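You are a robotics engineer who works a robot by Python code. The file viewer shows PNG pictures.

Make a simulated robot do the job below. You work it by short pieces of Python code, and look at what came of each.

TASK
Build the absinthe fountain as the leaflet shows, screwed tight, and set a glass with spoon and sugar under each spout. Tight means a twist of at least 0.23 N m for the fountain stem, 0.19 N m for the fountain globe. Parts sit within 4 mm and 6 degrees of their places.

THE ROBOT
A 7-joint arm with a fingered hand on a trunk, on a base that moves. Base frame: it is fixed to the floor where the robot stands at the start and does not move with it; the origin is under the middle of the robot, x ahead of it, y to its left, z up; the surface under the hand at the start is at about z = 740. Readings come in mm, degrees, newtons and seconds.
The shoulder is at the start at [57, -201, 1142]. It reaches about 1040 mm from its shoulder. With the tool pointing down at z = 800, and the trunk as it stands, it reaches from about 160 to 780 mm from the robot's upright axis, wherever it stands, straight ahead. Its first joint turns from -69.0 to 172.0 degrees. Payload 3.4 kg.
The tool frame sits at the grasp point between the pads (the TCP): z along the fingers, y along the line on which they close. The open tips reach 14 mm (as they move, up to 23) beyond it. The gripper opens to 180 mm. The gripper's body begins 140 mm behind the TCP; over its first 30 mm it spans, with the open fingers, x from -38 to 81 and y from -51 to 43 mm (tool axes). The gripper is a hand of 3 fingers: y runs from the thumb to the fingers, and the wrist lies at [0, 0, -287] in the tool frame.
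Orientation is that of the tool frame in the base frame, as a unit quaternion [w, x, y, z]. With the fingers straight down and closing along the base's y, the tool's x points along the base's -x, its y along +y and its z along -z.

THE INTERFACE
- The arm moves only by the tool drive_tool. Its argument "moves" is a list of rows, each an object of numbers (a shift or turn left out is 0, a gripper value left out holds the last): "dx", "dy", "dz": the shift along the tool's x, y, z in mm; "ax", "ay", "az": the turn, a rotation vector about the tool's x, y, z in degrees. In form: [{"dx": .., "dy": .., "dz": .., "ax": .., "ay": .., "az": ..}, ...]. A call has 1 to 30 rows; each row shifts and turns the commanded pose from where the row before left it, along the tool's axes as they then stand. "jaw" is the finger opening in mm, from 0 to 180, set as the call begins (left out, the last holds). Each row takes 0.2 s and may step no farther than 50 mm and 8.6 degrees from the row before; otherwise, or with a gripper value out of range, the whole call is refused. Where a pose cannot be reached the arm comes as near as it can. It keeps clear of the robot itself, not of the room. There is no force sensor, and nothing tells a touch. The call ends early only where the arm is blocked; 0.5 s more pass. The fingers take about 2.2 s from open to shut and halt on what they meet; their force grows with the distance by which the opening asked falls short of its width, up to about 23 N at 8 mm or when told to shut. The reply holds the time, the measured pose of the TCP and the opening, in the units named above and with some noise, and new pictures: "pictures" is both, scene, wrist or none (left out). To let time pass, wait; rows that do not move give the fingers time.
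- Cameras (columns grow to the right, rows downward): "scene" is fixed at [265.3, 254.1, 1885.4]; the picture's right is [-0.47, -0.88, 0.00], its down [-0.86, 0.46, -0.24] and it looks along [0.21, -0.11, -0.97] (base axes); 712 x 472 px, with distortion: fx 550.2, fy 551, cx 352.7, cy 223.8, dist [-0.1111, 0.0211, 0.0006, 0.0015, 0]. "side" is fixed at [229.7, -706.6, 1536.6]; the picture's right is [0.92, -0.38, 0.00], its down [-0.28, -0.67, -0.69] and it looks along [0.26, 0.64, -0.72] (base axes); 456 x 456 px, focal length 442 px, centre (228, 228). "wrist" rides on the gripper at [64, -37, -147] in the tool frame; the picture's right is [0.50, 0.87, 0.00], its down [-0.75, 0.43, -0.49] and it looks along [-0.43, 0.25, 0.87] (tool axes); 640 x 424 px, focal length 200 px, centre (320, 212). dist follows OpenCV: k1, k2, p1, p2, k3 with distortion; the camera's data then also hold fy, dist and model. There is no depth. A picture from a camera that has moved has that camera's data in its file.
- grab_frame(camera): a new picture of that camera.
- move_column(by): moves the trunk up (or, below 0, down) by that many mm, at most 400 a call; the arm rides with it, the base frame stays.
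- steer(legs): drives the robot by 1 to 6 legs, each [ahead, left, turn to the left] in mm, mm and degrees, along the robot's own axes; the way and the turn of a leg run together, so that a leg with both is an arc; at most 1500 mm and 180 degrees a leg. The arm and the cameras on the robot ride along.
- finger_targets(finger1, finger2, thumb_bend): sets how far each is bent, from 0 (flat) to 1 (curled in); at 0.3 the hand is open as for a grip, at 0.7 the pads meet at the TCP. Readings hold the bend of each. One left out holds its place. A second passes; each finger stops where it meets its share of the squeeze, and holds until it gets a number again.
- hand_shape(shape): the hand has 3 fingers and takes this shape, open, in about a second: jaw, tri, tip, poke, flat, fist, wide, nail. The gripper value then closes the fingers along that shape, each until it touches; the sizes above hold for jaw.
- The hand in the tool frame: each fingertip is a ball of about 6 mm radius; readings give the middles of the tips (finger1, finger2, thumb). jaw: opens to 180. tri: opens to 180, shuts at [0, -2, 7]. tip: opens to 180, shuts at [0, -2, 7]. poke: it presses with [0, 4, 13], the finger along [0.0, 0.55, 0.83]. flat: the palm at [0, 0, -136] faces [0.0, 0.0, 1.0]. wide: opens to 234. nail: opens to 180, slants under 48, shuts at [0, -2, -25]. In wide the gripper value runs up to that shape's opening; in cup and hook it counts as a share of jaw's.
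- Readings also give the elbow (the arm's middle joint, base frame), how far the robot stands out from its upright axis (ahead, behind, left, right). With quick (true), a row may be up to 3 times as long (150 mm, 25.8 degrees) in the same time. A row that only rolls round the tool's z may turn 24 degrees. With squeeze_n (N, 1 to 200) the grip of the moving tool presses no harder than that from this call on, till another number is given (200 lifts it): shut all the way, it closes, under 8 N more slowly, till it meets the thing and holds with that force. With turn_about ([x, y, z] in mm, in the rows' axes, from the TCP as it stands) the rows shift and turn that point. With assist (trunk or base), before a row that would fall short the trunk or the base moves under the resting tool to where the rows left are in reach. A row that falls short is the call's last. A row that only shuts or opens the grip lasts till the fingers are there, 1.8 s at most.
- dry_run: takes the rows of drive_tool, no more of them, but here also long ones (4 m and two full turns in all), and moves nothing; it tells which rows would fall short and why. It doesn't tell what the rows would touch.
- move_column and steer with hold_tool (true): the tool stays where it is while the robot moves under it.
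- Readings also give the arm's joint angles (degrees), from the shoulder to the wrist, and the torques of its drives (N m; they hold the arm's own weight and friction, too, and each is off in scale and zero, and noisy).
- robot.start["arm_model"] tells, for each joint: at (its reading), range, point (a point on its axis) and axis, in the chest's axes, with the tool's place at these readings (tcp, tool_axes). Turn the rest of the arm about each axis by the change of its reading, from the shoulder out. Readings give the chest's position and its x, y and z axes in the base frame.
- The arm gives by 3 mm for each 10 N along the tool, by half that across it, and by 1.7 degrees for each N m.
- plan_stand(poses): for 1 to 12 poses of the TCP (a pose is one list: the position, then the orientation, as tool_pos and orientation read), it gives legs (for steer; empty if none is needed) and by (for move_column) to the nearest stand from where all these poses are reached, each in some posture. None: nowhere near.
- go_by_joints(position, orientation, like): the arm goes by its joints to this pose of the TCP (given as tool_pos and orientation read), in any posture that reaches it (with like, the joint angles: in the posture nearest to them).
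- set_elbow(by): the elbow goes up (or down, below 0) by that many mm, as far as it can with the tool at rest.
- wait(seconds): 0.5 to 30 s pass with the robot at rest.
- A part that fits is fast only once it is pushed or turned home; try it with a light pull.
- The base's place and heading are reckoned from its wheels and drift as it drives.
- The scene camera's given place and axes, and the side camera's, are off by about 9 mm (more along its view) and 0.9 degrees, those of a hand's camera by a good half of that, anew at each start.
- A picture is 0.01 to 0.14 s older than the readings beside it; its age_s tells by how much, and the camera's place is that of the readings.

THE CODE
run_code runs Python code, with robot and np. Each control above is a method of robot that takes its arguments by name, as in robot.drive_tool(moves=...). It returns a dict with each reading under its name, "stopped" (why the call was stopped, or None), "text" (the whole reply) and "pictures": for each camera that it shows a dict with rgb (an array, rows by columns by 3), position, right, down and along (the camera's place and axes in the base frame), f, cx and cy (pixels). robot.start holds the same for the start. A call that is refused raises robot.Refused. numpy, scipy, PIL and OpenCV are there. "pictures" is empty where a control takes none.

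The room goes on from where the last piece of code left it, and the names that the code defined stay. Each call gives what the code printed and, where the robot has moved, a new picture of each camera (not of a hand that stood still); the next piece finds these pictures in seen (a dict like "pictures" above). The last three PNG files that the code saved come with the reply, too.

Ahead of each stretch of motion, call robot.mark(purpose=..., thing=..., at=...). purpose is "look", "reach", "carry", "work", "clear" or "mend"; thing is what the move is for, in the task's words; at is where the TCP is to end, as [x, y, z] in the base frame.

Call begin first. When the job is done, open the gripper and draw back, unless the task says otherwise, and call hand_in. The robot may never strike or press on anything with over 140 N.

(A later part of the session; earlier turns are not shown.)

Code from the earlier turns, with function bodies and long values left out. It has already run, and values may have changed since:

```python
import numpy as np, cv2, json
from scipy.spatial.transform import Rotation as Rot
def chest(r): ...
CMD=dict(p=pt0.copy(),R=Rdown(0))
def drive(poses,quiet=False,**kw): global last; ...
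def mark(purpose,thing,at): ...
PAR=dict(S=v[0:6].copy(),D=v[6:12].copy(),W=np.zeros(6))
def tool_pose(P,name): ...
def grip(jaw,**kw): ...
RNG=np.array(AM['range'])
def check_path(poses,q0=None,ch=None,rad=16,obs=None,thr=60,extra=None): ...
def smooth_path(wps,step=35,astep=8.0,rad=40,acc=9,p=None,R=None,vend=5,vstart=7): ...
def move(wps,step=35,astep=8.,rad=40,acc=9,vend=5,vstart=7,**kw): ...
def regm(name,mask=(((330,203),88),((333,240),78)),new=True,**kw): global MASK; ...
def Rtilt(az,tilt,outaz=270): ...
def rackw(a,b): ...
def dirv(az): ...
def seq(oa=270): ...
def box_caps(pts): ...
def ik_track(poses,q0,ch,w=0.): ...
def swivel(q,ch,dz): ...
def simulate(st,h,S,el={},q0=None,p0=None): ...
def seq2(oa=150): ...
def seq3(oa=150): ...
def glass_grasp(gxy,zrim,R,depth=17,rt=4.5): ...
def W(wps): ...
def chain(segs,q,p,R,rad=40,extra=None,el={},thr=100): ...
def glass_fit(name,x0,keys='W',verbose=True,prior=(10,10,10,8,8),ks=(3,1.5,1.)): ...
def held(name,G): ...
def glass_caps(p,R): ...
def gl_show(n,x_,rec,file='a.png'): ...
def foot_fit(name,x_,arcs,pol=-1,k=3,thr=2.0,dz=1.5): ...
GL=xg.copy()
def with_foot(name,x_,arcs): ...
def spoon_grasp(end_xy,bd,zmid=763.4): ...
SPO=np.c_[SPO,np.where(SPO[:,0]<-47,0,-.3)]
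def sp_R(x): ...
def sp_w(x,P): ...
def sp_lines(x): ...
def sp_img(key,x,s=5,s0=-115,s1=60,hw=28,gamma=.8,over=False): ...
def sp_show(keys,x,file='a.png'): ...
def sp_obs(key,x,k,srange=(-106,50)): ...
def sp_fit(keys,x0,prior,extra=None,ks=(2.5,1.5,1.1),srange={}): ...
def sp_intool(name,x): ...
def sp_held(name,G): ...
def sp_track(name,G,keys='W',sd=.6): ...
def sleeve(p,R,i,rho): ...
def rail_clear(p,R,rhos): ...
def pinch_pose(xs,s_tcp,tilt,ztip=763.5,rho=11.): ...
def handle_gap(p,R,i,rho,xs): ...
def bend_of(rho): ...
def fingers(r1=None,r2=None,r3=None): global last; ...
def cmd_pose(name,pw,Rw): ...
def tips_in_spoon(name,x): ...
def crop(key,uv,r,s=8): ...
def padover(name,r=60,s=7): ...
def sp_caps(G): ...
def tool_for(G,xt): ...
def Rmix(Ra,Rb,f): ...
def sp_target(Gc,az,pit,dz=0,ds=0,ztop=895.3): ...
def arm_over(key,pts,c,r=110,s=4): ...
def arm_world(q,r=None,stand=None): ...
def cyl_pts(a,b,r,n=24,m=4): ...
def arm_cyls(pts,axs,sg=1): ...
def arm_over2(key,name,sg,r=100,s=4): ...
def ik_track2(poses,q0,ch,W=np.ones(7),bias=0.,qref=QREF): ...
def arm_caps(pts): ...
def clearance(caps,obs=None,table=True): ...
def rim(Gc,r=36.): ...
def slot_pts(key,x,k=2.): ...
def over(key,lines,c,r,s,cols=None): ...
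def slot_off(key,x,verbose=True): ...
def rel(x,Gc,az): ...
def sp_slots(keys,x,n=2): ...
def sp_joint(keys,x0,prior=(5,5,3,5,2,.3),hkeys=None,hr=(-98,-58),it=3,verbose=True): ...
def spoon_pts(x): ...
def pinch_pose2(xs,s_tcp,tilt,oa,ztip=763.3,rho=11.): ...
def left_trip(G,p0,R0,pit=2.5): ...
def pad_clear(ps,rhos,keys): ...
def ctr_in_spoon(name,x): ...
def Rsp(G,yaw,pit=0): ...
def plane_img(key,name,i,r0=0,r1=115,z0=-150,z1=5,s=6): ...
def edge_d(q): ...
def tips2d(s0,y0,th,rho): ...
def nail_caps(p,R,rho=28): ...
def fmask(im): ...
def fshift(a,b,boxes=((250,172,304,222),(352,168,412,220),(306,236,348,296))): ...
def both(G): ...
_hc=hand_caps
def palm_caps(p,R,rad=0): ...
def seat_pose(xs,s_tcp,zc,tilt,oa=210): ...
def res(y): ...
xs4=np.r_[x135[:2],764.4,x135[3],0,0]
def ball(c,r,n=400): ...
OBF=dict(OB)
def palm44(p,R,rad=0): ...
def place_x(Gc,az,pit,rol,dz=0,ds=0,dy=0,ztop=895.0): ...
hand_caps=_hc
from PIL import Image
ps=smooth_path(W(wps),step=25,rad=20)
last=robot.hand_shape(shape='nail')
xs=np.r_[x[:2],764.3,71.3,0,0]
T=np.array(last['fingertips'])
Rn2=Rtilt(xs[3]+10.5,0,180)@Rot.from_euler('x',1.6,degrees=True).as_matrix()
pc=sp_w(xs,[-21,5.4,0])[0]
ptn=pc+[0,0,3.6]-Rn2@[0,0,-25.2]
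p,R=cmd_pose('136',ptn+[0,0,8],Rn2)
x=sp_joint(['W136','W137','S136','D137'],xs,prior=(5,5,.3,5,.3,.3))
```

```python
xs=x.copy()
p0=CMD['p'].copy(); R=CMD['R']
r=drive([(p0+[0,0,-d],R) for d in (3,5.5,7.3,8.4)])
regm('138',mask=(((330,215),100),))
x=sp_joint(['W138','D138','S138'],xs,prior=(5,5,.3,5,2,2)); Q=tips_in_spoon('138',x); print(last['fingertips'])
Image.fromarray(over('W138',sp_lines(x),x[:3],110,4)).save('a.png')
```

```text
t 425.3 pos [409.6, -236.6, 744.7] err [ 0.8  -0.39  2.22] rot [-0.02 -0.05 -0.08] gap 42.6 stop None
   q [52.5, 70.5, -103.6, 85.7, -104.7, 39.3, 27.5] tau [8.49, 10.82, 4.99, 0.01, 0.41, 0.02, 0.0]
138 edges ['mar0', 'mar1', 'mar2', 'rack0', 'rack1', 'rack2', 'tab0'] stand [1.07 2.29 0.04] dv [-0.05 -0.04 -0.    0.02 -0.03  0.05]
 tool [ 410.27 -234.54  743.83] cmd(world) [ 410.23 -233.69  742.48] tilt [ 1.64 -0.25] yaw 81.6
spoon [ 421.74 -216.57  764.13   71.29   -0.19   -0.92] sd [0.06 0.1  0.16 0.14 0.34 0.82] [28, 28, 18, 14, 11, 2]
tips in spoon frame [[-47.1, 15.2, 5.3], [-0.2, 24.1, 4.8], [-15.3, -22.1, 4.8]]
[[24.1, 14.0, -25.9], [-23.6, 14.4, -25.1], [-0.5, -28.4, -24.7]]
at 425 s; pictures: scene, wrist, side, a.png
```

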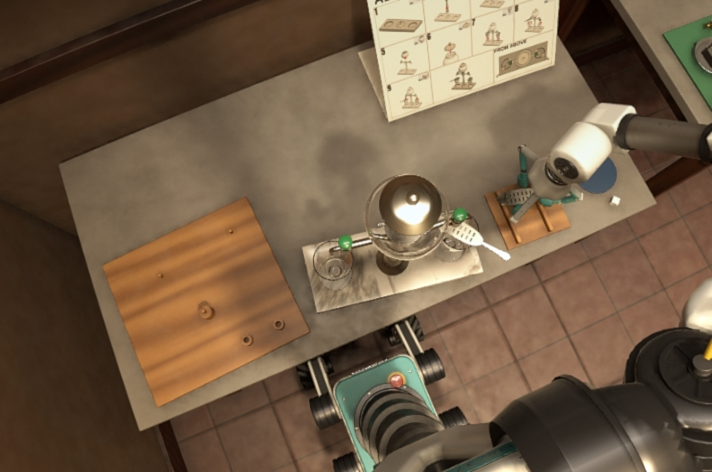

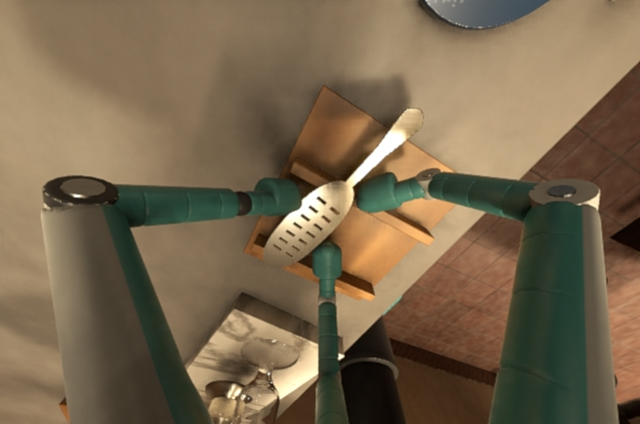

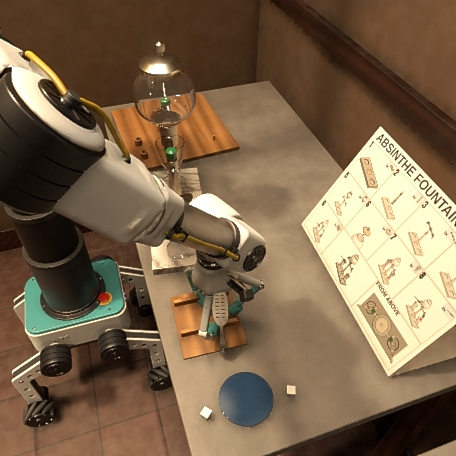

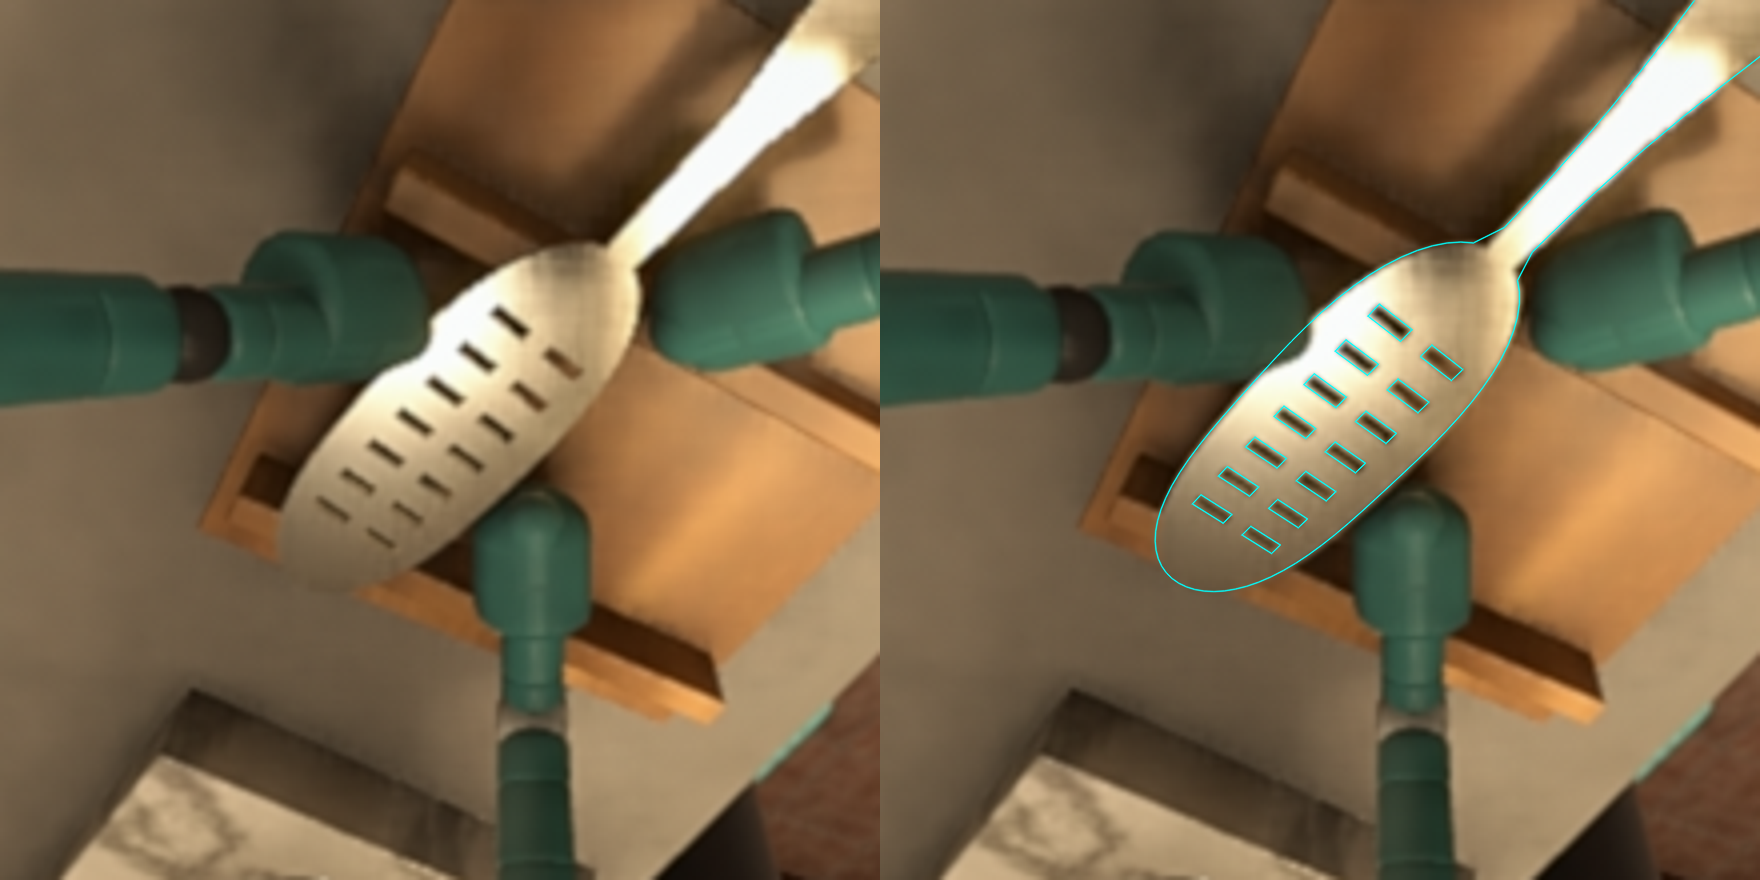

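```python
r=drive([(CMD['p']+[0,0,-1.2],CMD['R']),(CMD['p']+[0,0,-1.2],CMD['R'])])
regm('139',mask=(((330,215),100),))
x=sp_joint(['W139','D139','S139'],xs,prior=(5,5,.3,5,.5,.5)); Q=tips_in_spoon('139',x); print(last['fingertips'])
```

```text
t 426.1 pos [407.7, -236.9, 744.8] err [-1.1  -0.69  3.52] rot [-0.11 -0.12 -0.08] gap 42.9 stop None
   q [52.5, 70.3, -103.6, 85.4, -104.6, 39.4, 27.4] tau [8.94, 10.15, 4.16, -0.3, 0.46, 0.04, 0.11]
139 edges ['mar0', 'mar1', 'mar2', 'rack0', 'rack1', 'rack2', 'tab0'] stand [1.08 2.29 0.04] dv [ 0.76 -0.24 -0.82 -0.03 -0.08 -0.04]
 tool [ 410.33 -235.    742.85] cmd(world) [ 410.24 -233.69  741.28] tilt [ 1.53 -0.38] yaw 81.6
spoon [ 421.84 -216.55  764.1    71.17   -0.05   -0.27] sd [0.06 0.1  0.16 0.12 0.28 0.47] [28, 28, 22, 14, 11, 3]
tips in spoon frame [[-47.4, 15.4, 3.8], [-0.6, 24.0, 3.5], [-15.6, -22.2, 4.1]]
[[23.9, 14.4, -25.4], [-23.6, 14.4, -25.1], [-0.5, -28.4, -24.7]]
at 426 s; pictures: scene, wrist, side
```

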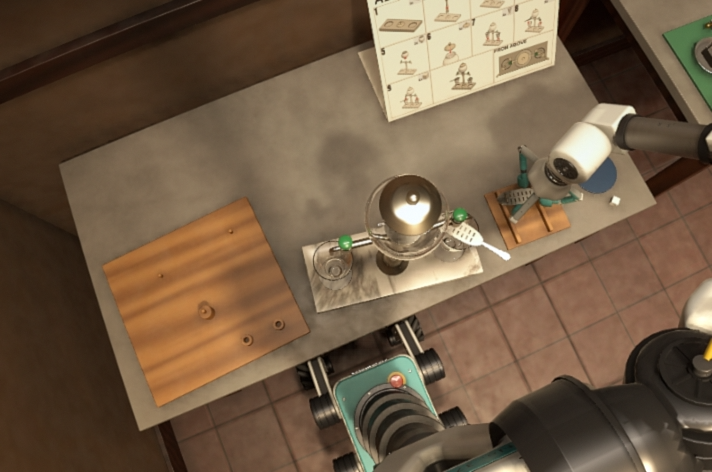

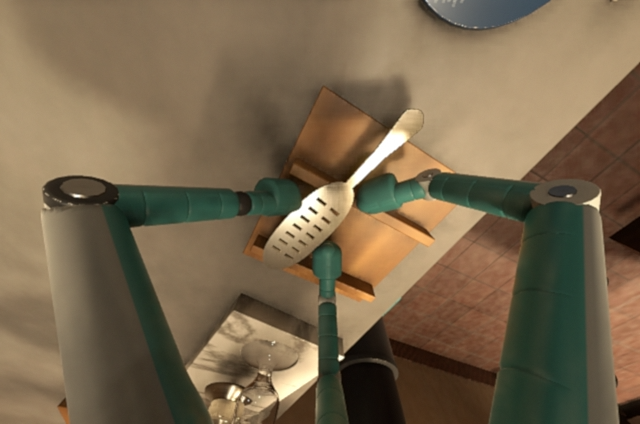

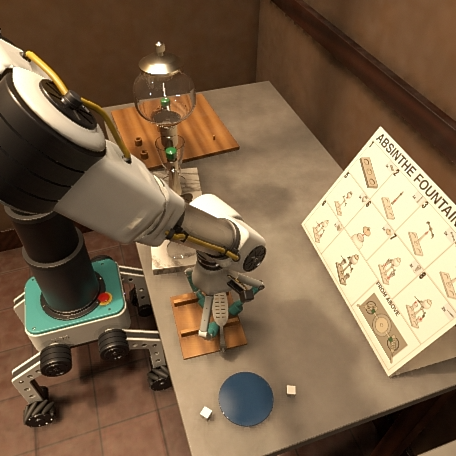

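```python
r=grip(0,squeeze_n=5)
regm('140',mask=(((330,215),100),))
x=sp_joint(['W140','D140','S140'],x,prior=(5,5,2,5,3,3)); Q=tips_in_spoon('140',x); print(last['fingertips'])
Image.fromarray(over('W140',sp_lines(x),x[:3],110,4)).save('a.png')
```

```text
t 427.0 pos [407.7, -236.9, 744.8] err [-1.1  -0.69  3.52] rot [-0.11 -0.12 -0.08] gap 35.1 stop None
   q [52.4, 70.4, -103.6, 85.4, -104.7, 39.2, 27.4] tau [7.86, 10.99, 4.74, 0.04, 0.42, -0.2, 0.11]
   [[20.8, 12.5, -25.7], [-19.7, 12.0, -25.8], [-0.2, -22.4, -25.9]] [0.67, 0.68, 0.48]
140 edges ['mar0', 'mar1', 'mar2', 'rack0', 'rack1', 'rack2', 'tab0'] stand [1.09 2.28 0.04] dv [ 0.73 -0.35 -1.04 -0.01 -0.06  0.01]
 tool [ 410.26 -235.21  742.86] cmd(world) [ 410.26 -233.7   741.28] tilt [ 1.73 -0.33] yaw 81.6
spoon [ 421.46 -215.84  764.17   70.65    0.1     0.04] sd [0.06 0.11 0.18 0.14 0.36 0.97] [24, 22, 26, 13, 13, 0]
tips in spoon frame [[-44.9, 13.3, 4.1], [-5.0, 20.5, 4.1], [-17.7, -17.0, 5.3]]
[[20.8, 12.5, -25.7], [-19.7, 12.0, -25.8], [-0.2, -22.4, -25.9]]
at 427 s; pictures: scene, wrist, side, a.png
```

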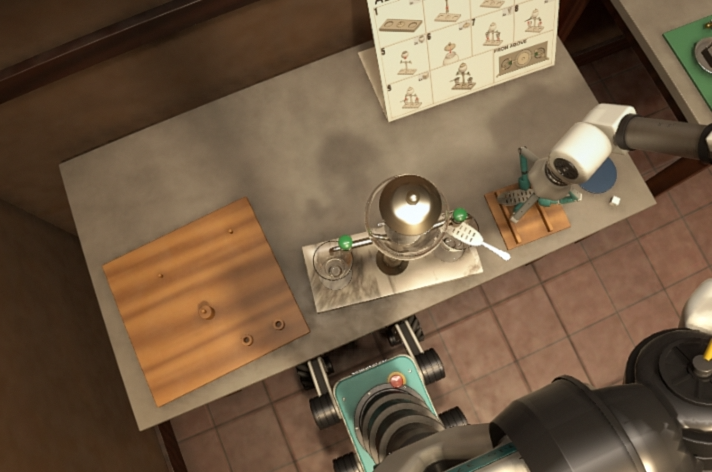

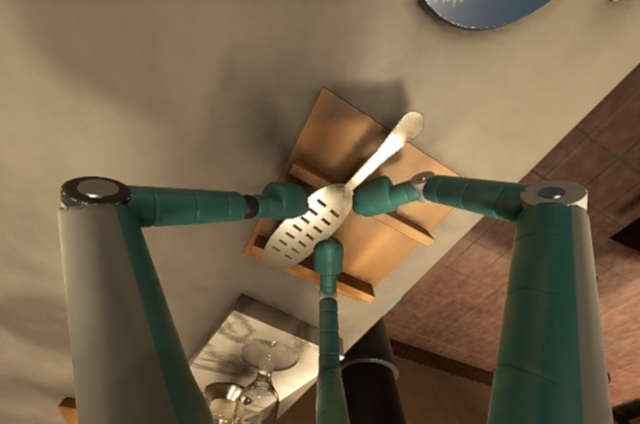

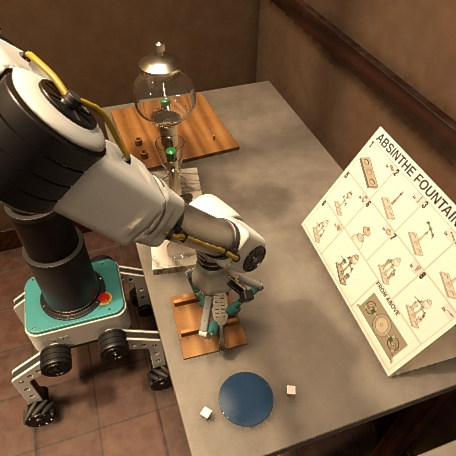

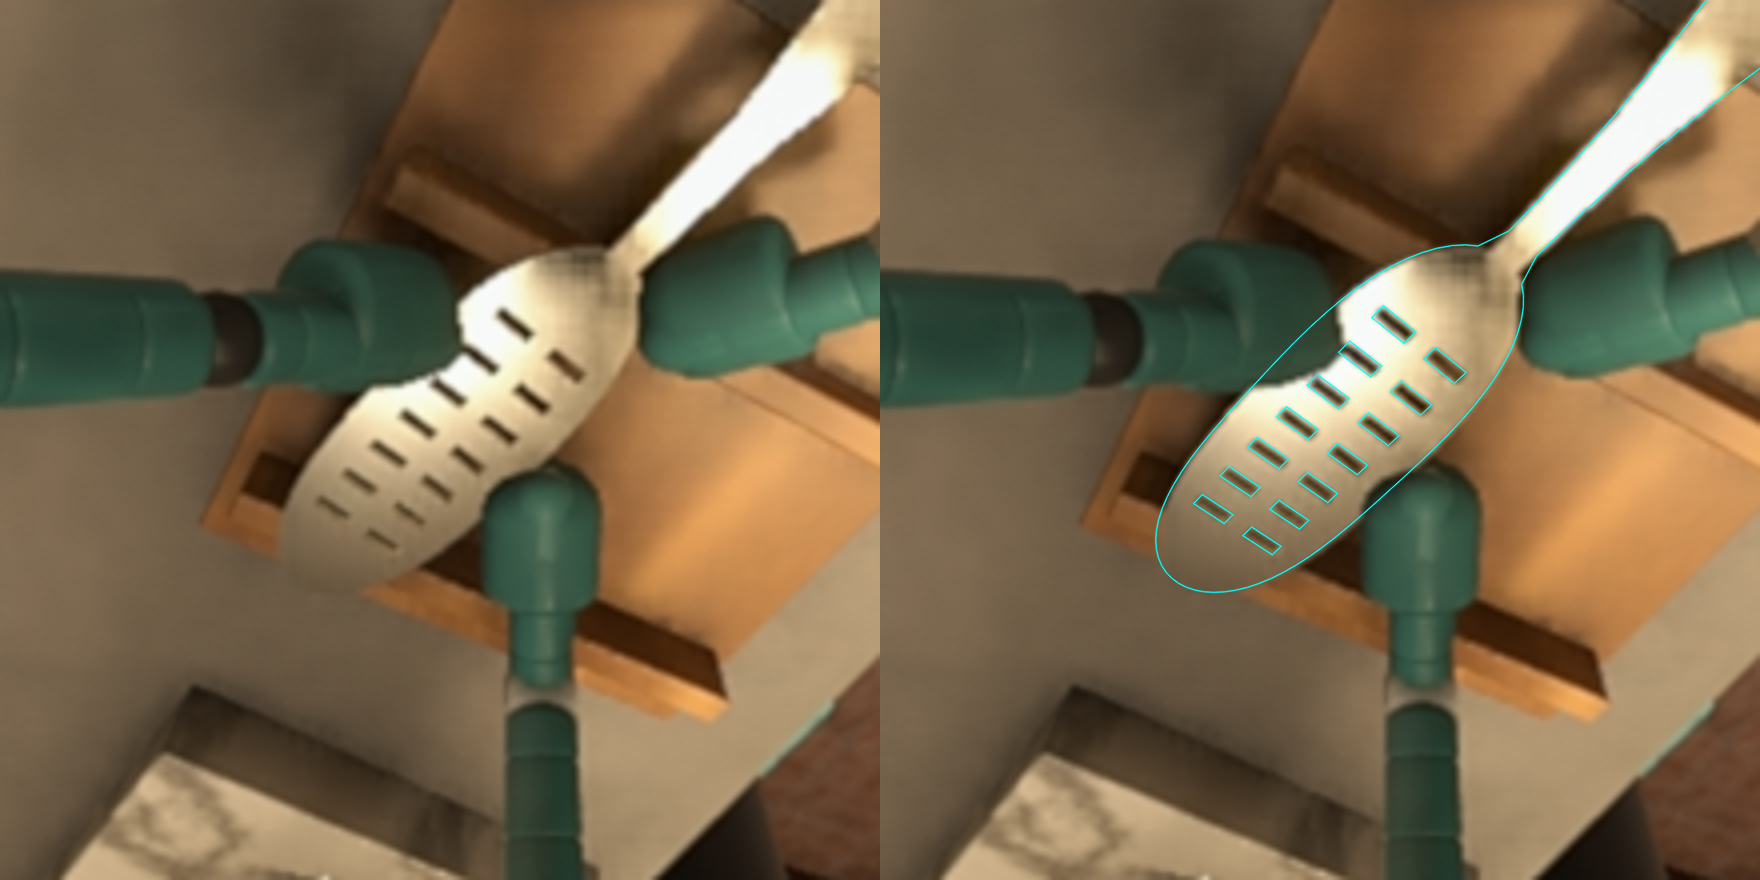

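```python
x140=x.copy(); G=sp_intool('140',x)
mark('carry','absinthe spoon',[451,220,876])
p0=CMD['p'].copy(); R=CMD['R']
r=drive([(p0+[0,0,d],R) for d in (5,13,21)])
regm('141',mask=(((330,215),100),))
x=sp_joint(['W141','D141','S141'],sp_held('141',G),prior=(5,5,3,5,5,5)); Q=tips_in_spoon('141',x); print(last['fingertips'])
G5=sp_intool('141',x); print(G5)
Image.fromarray(over('W141',sp_lines(x),x[:3],110,4)).save('a.png')
Image.fromarray(over('D141',sp_lines(x),x[:3],45,10)).save('b.png')
```

```text
t 428.2 pos [410.2, -236.7, 763.6] err [ 1.4  -0.49  1.32] rot [-0.02 -0.05 -0.08] gap 34.3 stop None
   q [53.8, 72.6, -102.7, 88.6, -105.1, 41.5, 27.8] tau [9.55, 12.2, 5.34, 0.34, 0.57, 0.1, -0.02]
141 edges ['mar0', 'mar1', 'mar2', 'rack1', 'rack2', 'tab0'] stand [1.08 2.28 0.04] dv [-0.78  0.29 -0.2   0.07 -0.1   0.01]
 tool [ 410.86 -235.02  763.18] cmd(world) [ 410.24 -233.69  762.28] tilt [ 1.7  -0.28] yaw 81.6
spoon [ 422.54 -215.58  784.64   70.3     0.61    3.42] sd [0.07 0.15 0.22 0.15 0.39 1.07] [22, 18, 18, 14, 9, 1]
tips in spoon frame [[-43.8, 14.3, 3.7], [-6.6, 20.8, 2.7], [-17.9, -16.5, 6.0]]
[[19.3, 12.9, -25.9], [-18.5, 12.0, -25.7], [0.0, -22.5, -25.6]]
(array([-20.92,  -9.36, -21.2 ]), array([[-0.98, -0.2 ,  0.02],
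       [-0.2 ,  0.98, -0.09],
       [-0.01, -0.09, -1.  ]]))
at 428 s; pictures: scene, wrist, side, a.png, b.png
```

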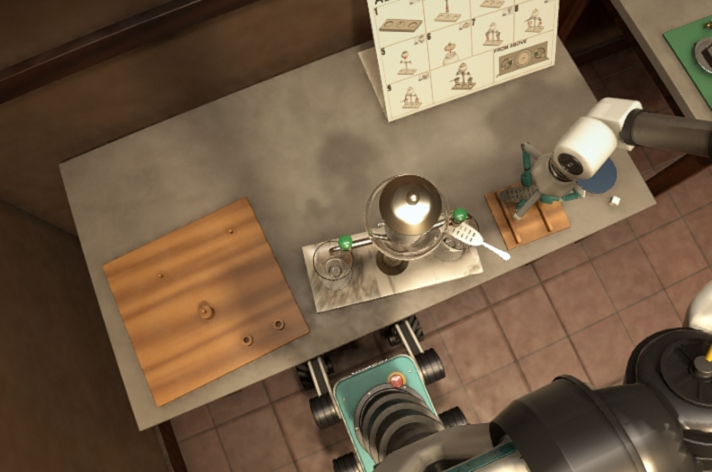

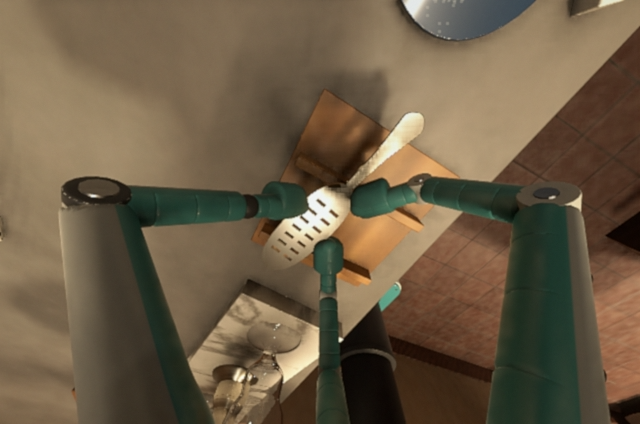

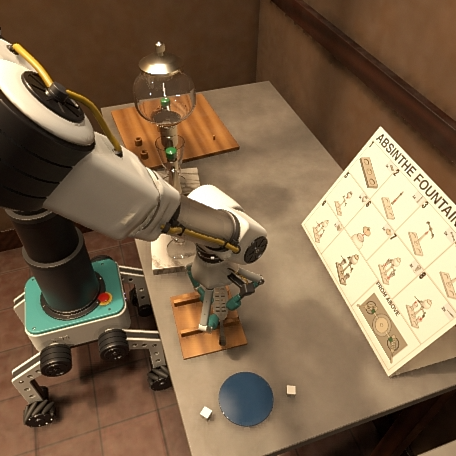

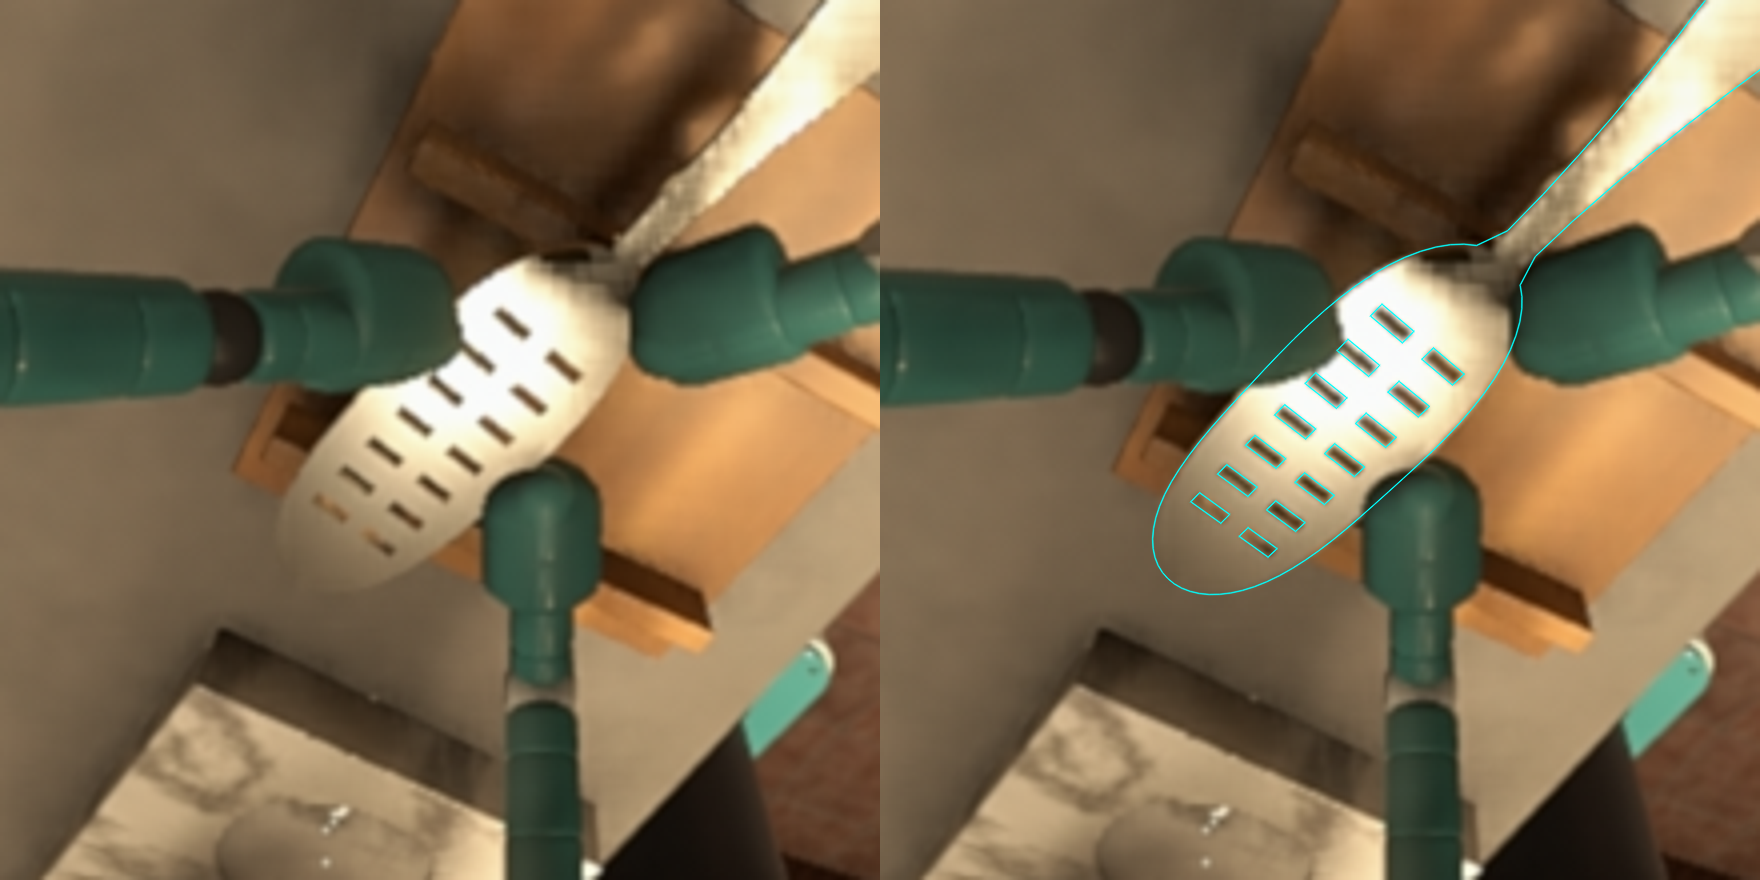

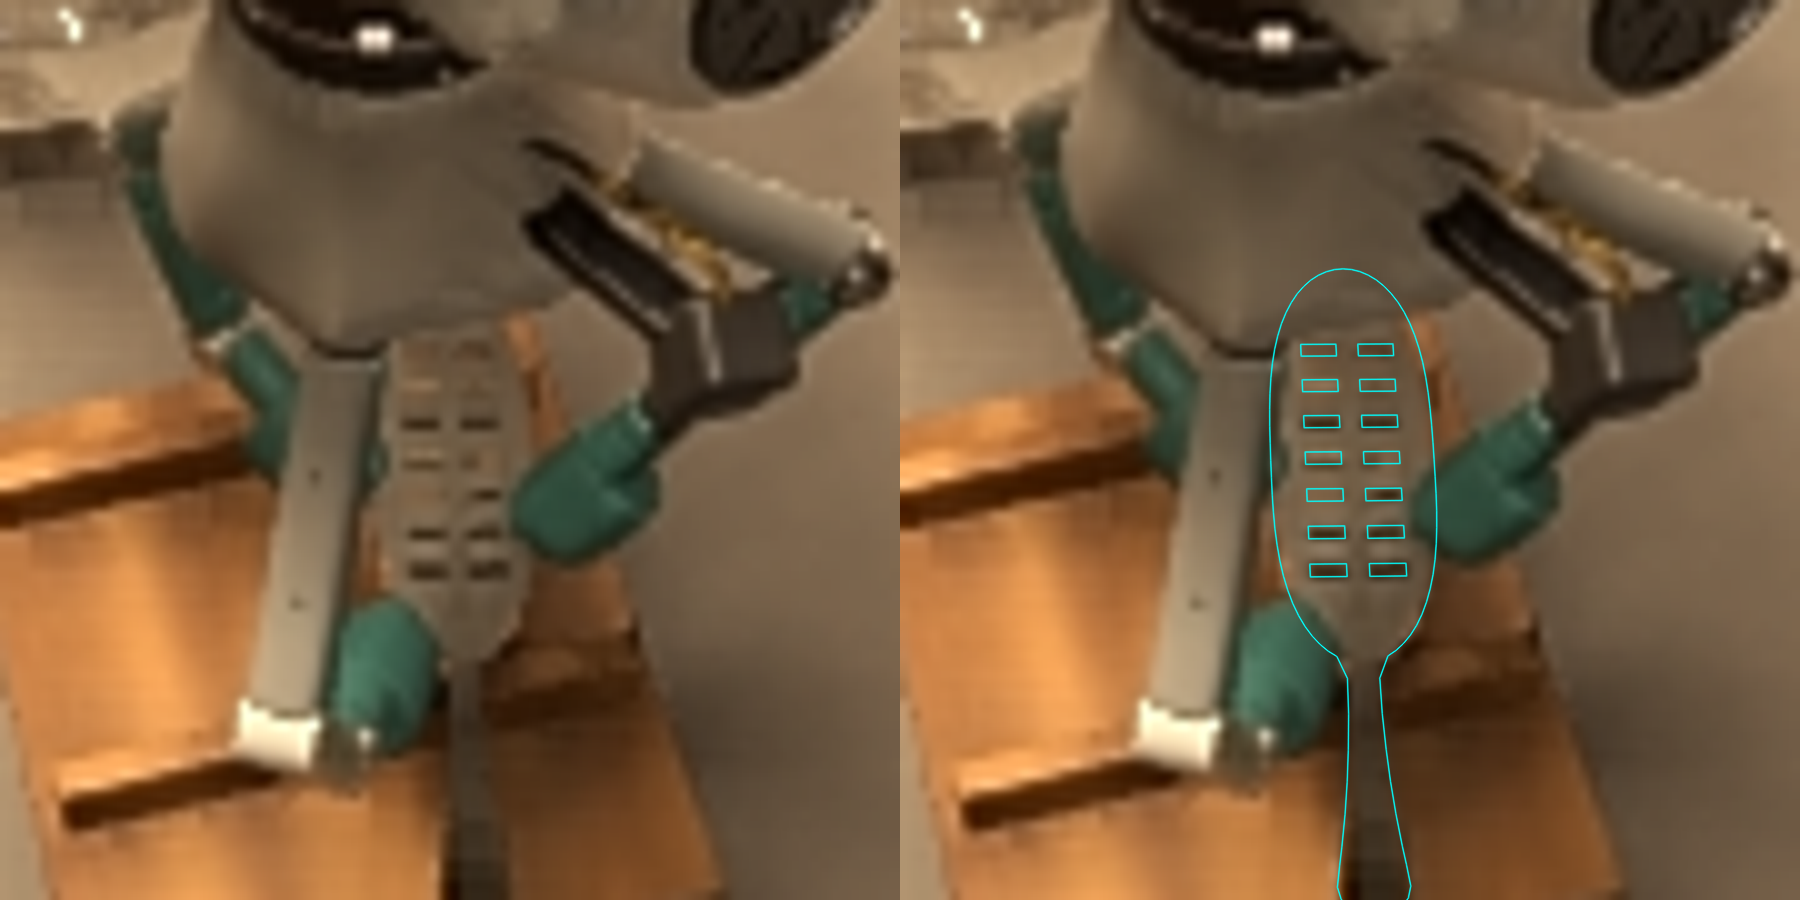

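```python
G=G5
print(hand_caps, _hc)
hand_caps=palm44
for pit in (5,7,9,11):
  for rol in (0,-2,-4):
    xt=place_x(GL,-58.6,pit,rol); p,R=tool_for(G,xt)
    c=clearance(palm44(p,R)+nail_caps(p,R,23),OBF); c2=clearance(palm44(p,R)+nail_caps(p,R,30),OBF)
    zt=-R[:,2]
    print(pit,rol,np.round(p,1),'lean %.1f az %.0f'%(np.degrees(np.arccos(zt[2])),np.degrees(np.arctan2(zt[1],zt[0]))),{k:(round(v[0]),v[1],round(c2[k][0])) for k,v in c.items() if v[0]<35})
hand_caps=_hc
```

```text
<function hand_caps at 0x7f582739f920> <function hand_caps at 0x7f582739f920>
5 0 [448.7 221.7 874.8] lean 6.9 az 74 {'arm': (14, 'C:hand', 14), 'taps': (4, 'C:hand', 4), 'gL': (1, 'pad', -2)}
5 -2 [448.1 221.3 874.7] lean 8.5 az 65 {'arm': (15, 'C:hand', 15), 'taps': (6, 'C:hand', 6), 'gL': (1, 'pad', -3)}
5 -4 [447.4 220.9 874.6] lean 10.2 az 58 {'arm': (17, 'C:hand', 17), 'taps': (9, 'C:hand', 9), 'gL': (0, 'pad', -4)}
7 0 [449.1 221.1 875.4] lean 8.4 az 84 {'arm': (17, 'C:hand', 17), 'taps': (7, 'C:hand', 7), 'gL': (2, 'pad', 0)}
7 -2 [448.4 220.7 875.3] lean 9.8 az 74 {'arm': (18, 'C:hand', 18), 'taps': (10, 'C:hand', 10), 'gL': (1, 'pad', -1)}
7 -4 [447.8 220.3 875.2] lean 11.3 az 67 {'arm': (20, 'C:hand', 20), 'taps': (12, 'C:hand', 12), 'gL': (1, 'pad', -3)}
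9 0 [449.4 220.5 875.9] lean 10.1 az 91 {'arm': (20, 'C:hand', 20), 'taps': (11, 'C:hand', 11), 'gL': (3, 'pad', 1)}
9 -2 [448.8 220.1 875.8] lean 11.2 az 82 {'arm': (21, 'C:hand', 21), 'taps': (13, 'C:hand', 13), 'gL': (2, 'pad', 0)}
9 -4 [448.1 219.7 875.8] lean 12.6 az 75 {'arm': (23, 'C:hand', 23), 'taps': (16, 'C:hand', 16), 'gL': (2, 'pad', -1)}
11 0 [449.7 219.9 876.5] lean 11.9 az 96 {'arm': (23, 'C:hand', 23), 'taps': (15, 'C:hand', 15), 'gL': (4, 'tip', 3)}
11 -2 [449.1 219.5 876.4] lean 12.8 az 87 {'arm': (25, 'C:hand', 25), 'taps': (17, 'C:hand', 17), 'gL': (3, 'tip', 2)}
11 -4 [448.5 219.1 876.4] lean 14.0 az 81 {'arm': (26, 'C:hand', 26), 'taps': (19, 'C:hand', 19), 'gL': (3, 'pad', 0)}
at 428 s; pictures: none, as the robot has not moved
```

```python
hand_caps=palm44
PIT,ROL=8.5,-1
xt=place_x(GL,-58.6,PIT,ROL); pF,RF=tool_for(G,xt); print(pF)
def Rs_(yaw,pit=0,rol=0): return sp_R([0,0,0,yaw,pit,rol])@G[1].T
p0,R0=tool_pose(PAR,'141')
out=dirv(80)
segs=[[(p0+[8,-2,45],Rs_(76)),((510,-225,870),Rs_(108)),((600,-150,895),Rs_(140)),((645,-50,900),Rs_(170))],
      [((655,70,900),Rs_(200)),((635,195,900),Rs_(232)),((580,295,900),Rs_(262,2))],
      [((505,335,900),Rs_(290,6,-1)),(pF+out*75+[0,0,20],RF),(pF+out*40+[0,0,17],RF)],
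      [(pF+[0,0,12],RF),(pF,RF)]]
def chain2(segs,q,p,R,extra,el={},thr=70,obs=OBF):
    for i,w in enumerate(segs):
        if i in el: q=swivel(q,chest(last),el[i])
        ps_=smooth_path(W(w),step=30,rad=35,p=p,R=R); tr_=check_path(ps_,q0=q,extra=extra,thr=thr,obs=obs); q=tr_[-1][0]; p,R=ps_[-1]
    return q,p,R
q,p,R=chain2(segs,last['joint angles'],CMD['p'],CMD['R'],both(G))
print(RNG)
```

```text
[449.   220.45 875.73]
n 17 max ik err 0.0 end q [ 70.  46. -93.  74. -95.  66. -68.] elbow [ 352. -252. 1310.] min elbow z 1310
{'leaf': (67, 'spoon', 16), 'rack': (18, 'pad', 0), 'table': (44, 'pad', 0)}
n 16 max ik err 0.0 end q [  72.    6.  -99.   68.  -98.   77. -124.] elbow [ 467.  -15. 1289.] min elbow z 1289
{'leaf': (68, 'spoon', 0), 'globe': (62, 'elbow', 15)}
n 10 max ik err 0.0 end q [  75.    7. -110.   93. -106.   80. -137.] elbow [ 471.  -25. 1304.] min elbow z 1289
{'arm': (35, 'spoon', 9), 'globe': (42, 'elbow', 4), 'taps': (46, 'fing', 9), 'gL': (21, 'spoon', 9)}
n 5 max ik err 0.0 end q [  75.   12. -112.   96. -108.   78. -137.] elbow [ 464.  -58. 1302.] min elbow z 1302
{'arm': (20, 'C:hand', 4), 'globe': (32, 'fore1', 4), 'taps': (11, 'C:hand', 4), 'gL': (0, 'spoon', 4)}
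[[ -66.  170.]
 [ -23.  147.]
 [-147.  147.]
 [   2.  144.]
 [-164.  164.]
 [-115.  115.]
 [-172.  172.]]
at 428 s; pictures: none, as the robot has not moved
```

```python
q,p,R=chain2(segs,last['joint angles'],CMD['p'],CMD['R'],both(G),el={1:60})
r=move(W(segs[0]),step=30,rad=35,acc=6,vstart=6)
regm('142',mask=(((330,215),100),))
x=sp_joint(['W142','D142','S142'],sp_held('142',G),prior=(5,5,3,5,5,5)); Q=tips_in_spoon('142',x); print(last['fingertips'],last['elbow'])
print(sp_intool('142',x))
Image.fromarray(over('W142',sp_lines(x),x[:3],110,4)).save('a.png')
```

```text
n 17 max ik err 0.0 end q [ 70.  46. -93.  74. -95.  66. -68.] elbow [ 352. -252. 1310.] min elbow z 1310
{'leaf': (67, 'spoon', 16), 'rack': (18, 'pad', 0), 'table': (44, 'pad', 0)}
n 16 max ik err 0.0 end q [  82.    3. -115.   68.  -84.   67. -124.] elbow [ 482.    1. 1341.] min elbow z 1341
{'leaf': (68, 'spoon', 0)}
n 10 max ik err 0.0 end q [  86.    2. -123.   92.  -95.   68. -134.] elbow [ 487.    8. 1367.] min elbow z 1342
{'arm': (35, 'spoon', 9), 'taps': (46, 'fing', 9), 'gL': (21, 'spoon', 9)}
n 5 max ik err 0.0 end q [  86.    6. -126.   96.  -98.   65. -133.] elbow [ 484.  -20. 1365.] min elbow z 1365
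{'arm': (20, 'C:hand', 4), 'globe': (66, 'C:hand', 3), 'taps': (11, 'C:hand', 4), 'gL': (0, 'spoon', 4)}
t 432.2 pos [643.4, -52.2, 901.3] err [-0.3  0.5  1.3] rot [-0.16 -0.01 -0.16] gap 34.2 stop None
   q [71.7, 46.6, -96.1, 76.0, -94.3, 65.0, -66.1] tau [18.12, 4.36, 7.14, -0.53, 0.79, -0.06, 0.09]
142 edges ['mar0', 'mar2', 'mar3', 'brd0', 'brd1', 'rack0', 'rack1', 'tab0', 'tab1'] stand [1.1  2.28 0.04] dv [ 0.68 -0.21 -0.56 -0.05 -0.06  0.  ]
 tool [645.86 -50.43 900.17] cmd(world) [645.01 -50.01 900.  ] tilt [1.3  4.79] yaw -178.8
spoon [624.55 -43.12 921.95 170.56  -0.7   -0.17] sd [0.11 0.06 0.17 0.13 0.38 0.96] [22, 14, 18, 14, 0, 9]
tips in spoon frame [[-43.4, 15.0, 2.9], [-6.1, 21.1, 2.4], [-17.9, -16.1, 5.3]]
[[19.3, 12.9, -25.9], [-18.5, 12.0, -25.7], [0.0, -22.5, -25.6]] [354.2, -251.4, 1319.7]
(array([-20.61,  -9.57, -21.58]), array([[-0.98, -0.18,  0.01],
       [-0.18,  0.98, -0.08],
       [ 0.  , -0.08, -1.  ]]))
at 432 s; pictures: scene, wrist, side, a.png
```

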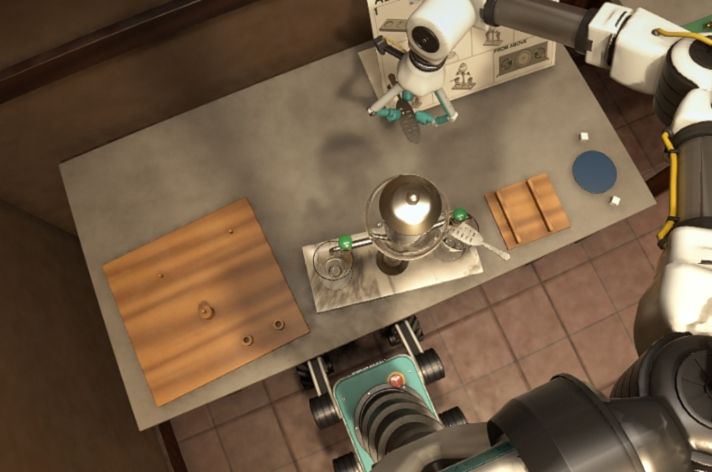

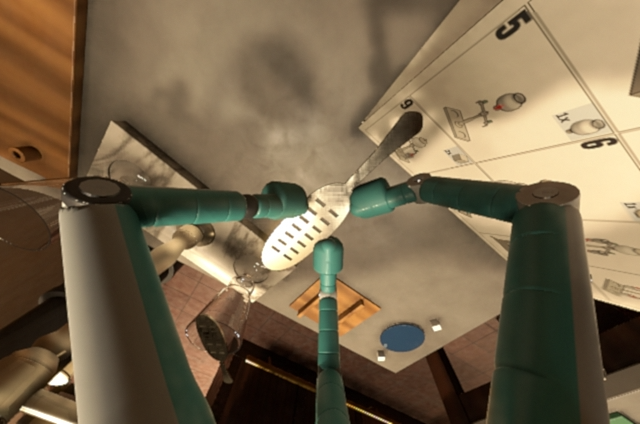

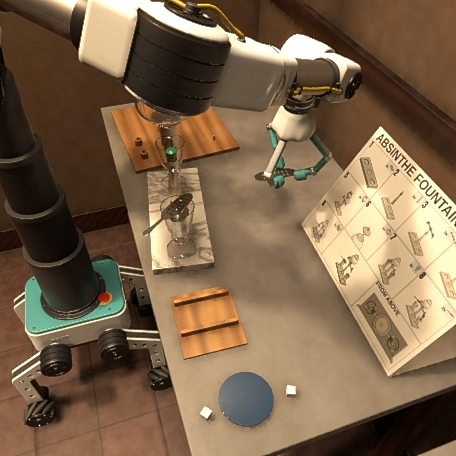

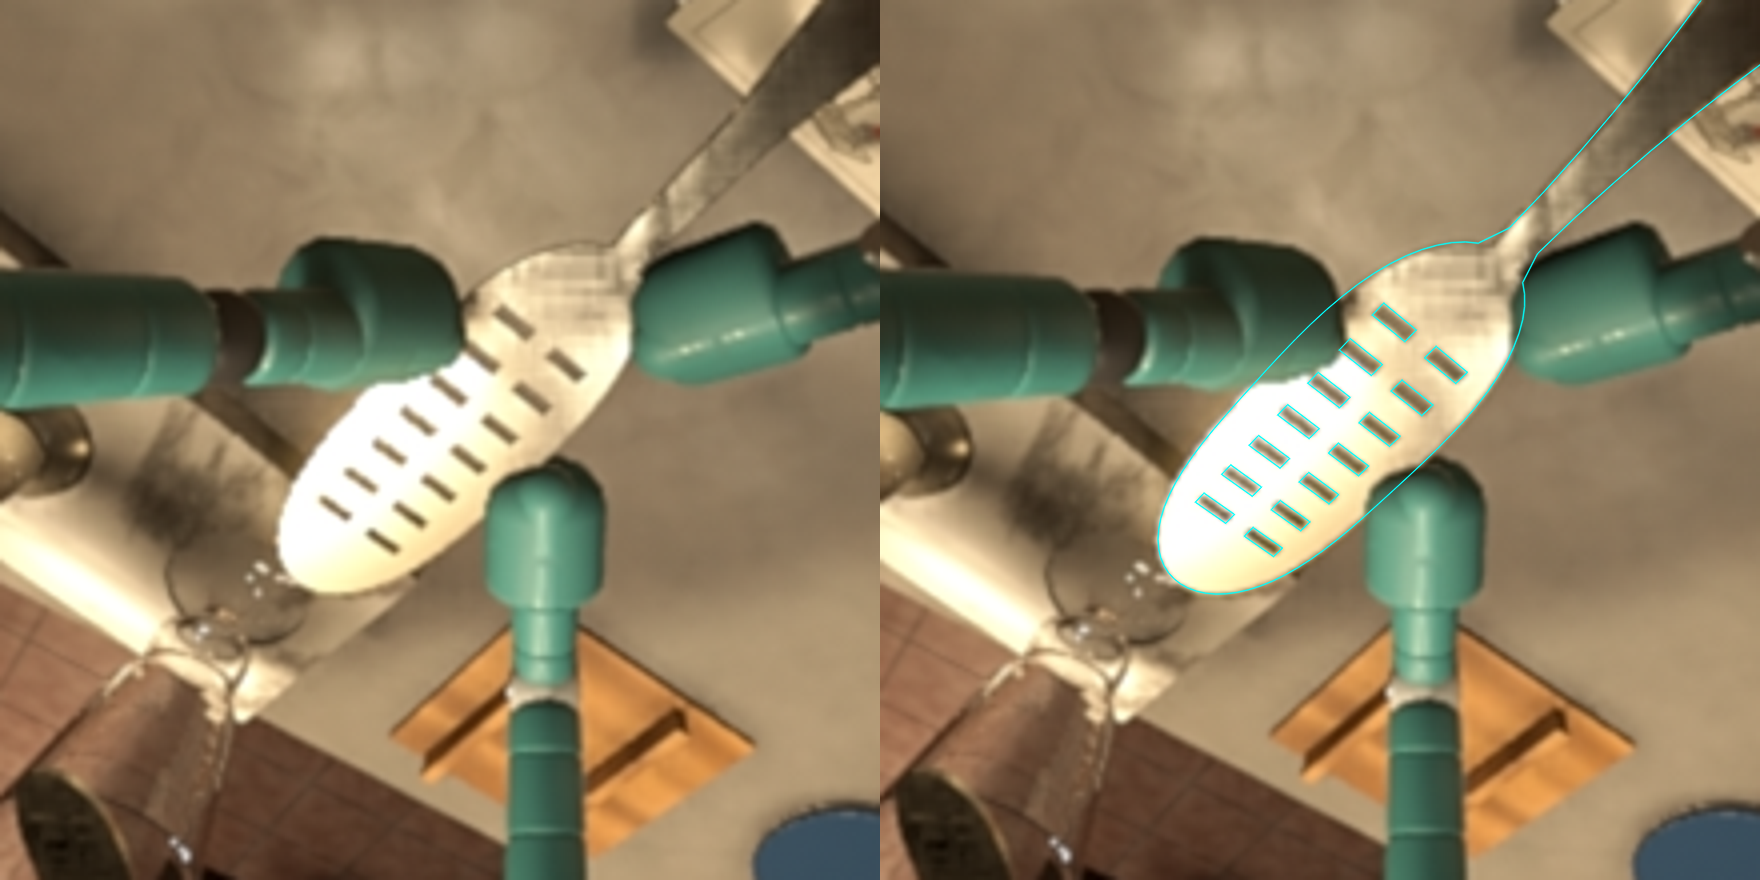

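```python
last=robot.set_elbow(by=55); print(last['elbow'],last['tool_pos'],last['stopped'],last['joint angles'],last['finger_gap'])
q,p,R=chain2(segs[1:],last['joint angles'],CMD['p'],CMD['R'],both(G),thr=100)
```

```text
[377.9, -239.9, 1370.9] [643.4, -51.9, 901.5] None [84.4, 43.9, -117.8, 76.1, -82.0, 54.9, -66.3] 33.9
n 16 max ik err 0.0 end q [  81.    4. -114.   69.  -85.   67. -123.] elbow [ 484.   -1. 1339.] min elbow z 1339
{'arm': (76, 'fing', 12), 'leaf': (68, 'spoon', 0), 'globe': (96, 'elbow', 15), 'taps': (90, 'fing', 11), 'gL': (74, 'spoon', 13)}
n 10 max ik err 0.0 end q [  85.    2. -122.   93.  -97.   69. -134.] elbow [ 488.    6. 1364.] min elbow z 1339
{'arm': (35, 'spoon', 9), 'globe': (83, 'fore0', 9), 'taps': (46, 'fing', 9), 'gL': (21, 'spoon', 9)}
n 5 max ik err 0.0 end q [  85.    7. -125.   96. -100.   66. -133.] elbow [ 485.  -23. 1362.] min elbow z 1362
{'stem': (71, 'fing', 4), 'arm': (20, 'C:hand', 4), 'globe': (66, 'fore1', 4), 'taps': (11, 'C:hand', 4), 'gL': (0, 'spoon', 4)}
at 433 s; pictures: scene, wrist, side
```

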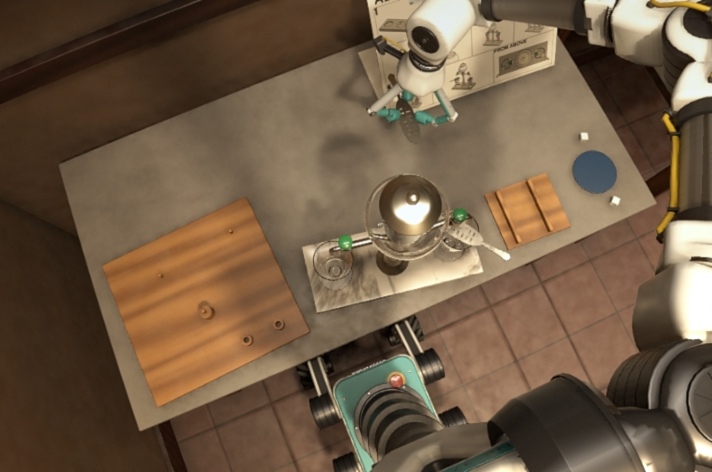

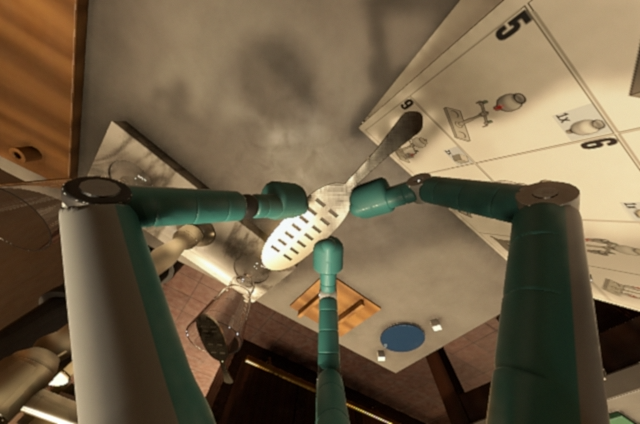

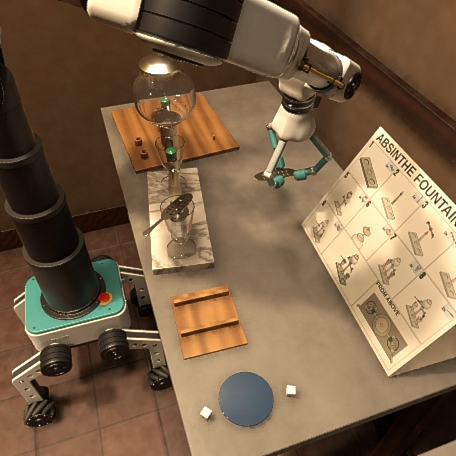

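```python
r=move(W(segs[1]),step=30,rad=35,acc=6,vstart=6)
print(last['elbow'])
regm('143',mask=(((330,215),100),))
x=sp_joint(['W143','D143','S143'],sp_held('143',G),prior=(5,5,3,5,5,5)); Q=tips_in_spoon('143',x); print(last['fingertips'])
print(sp_intool('143',x))
q,p,R=chain2(segs[2:],last['joint angles'],CMD['p'],CMD['R'],both(G),thr=100)
Image.fromarray(over('W143',sp_lines(x)+[rim(GL)],x[:3],150,3)).save('a.png')
```

```text
t 437.2 pos [579.0, 292.2, 901.5] err [ 0.05 -0.15  1.5 ] rot [0.33 0.19 0.01] gap 33.5 stop None
   q [82.3, 4.4, -114.7, 70.6, -84.4, 66.9, -122.5] tau [20.34, -0.17, 6.92, -0.06, 0.82, 0.05, 0.22]
[485.7, -6.1, 1338.2]
143 edges ['mar0', 'mar2', 'mar3', 'brd0', 'brd1', 'brd2', 'rack3', 'tab0', 'tab1', 'tab2'] stand [1.1  2.27 0.04] dv [ 0.15 -0.54 -0.51 -0.03 -0.01  0.05]
 tool [580.86 293.75 900.47] cmd(world) [580.   294.99 900.  ] tilt [-5.46 -0.63] yaw -86.7
spoon [574.65 273.37 922.81 -97.13   0.69  -5.98] sd [0.13 0.2  0.34 0.24 0.79 2.17] [12, 6, 6, 14, 8, 12]
tips in spoon frame [[-42.7, 14.1, 3.5], [-4.7, 20.4, 3.8], [-17.5, -16.5, 3.8]]
[[19.3, 12.1, -25.2], [-19.2, 11.5, -25.0], [0.0, -22.5, -25.6]]
(array([-20.11,  -9.47, -21.42]), array([[-0.98, -0.18, -0.01],
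       [-0.18,  0.98,  0.01],
       [ 0.01,  0.01, -1.  ]]))
n 10 max ik err 0.0 end q [  87.    3. -122.   94.  -96.   68. -134.] elbow [ 489.    7. 1365.] min elbow z 1340
{'arm': (35, 'spoon', 9), 'globe': (84, 'fore0', 9), 'taps': (46, 'fing', 9), 'gL': (21, 'spoon', 9)}
n 5 max ik err 0.0 end q [  86.    7. -125.   98.  -99.   66. -133.] elbow [ 486.  -22. 1363.] min elbow z 1363
{'stem': (71, 'fing', 4), 'arm': (20, 'C:hand', 4), 'globe': (66, 'C:hand', 3), 'taps': (11, 'C:hand', 4), 'gL': (0, 'spoon', 4)}
at 437 s; pictures: scene, wrist, side, a.png
```

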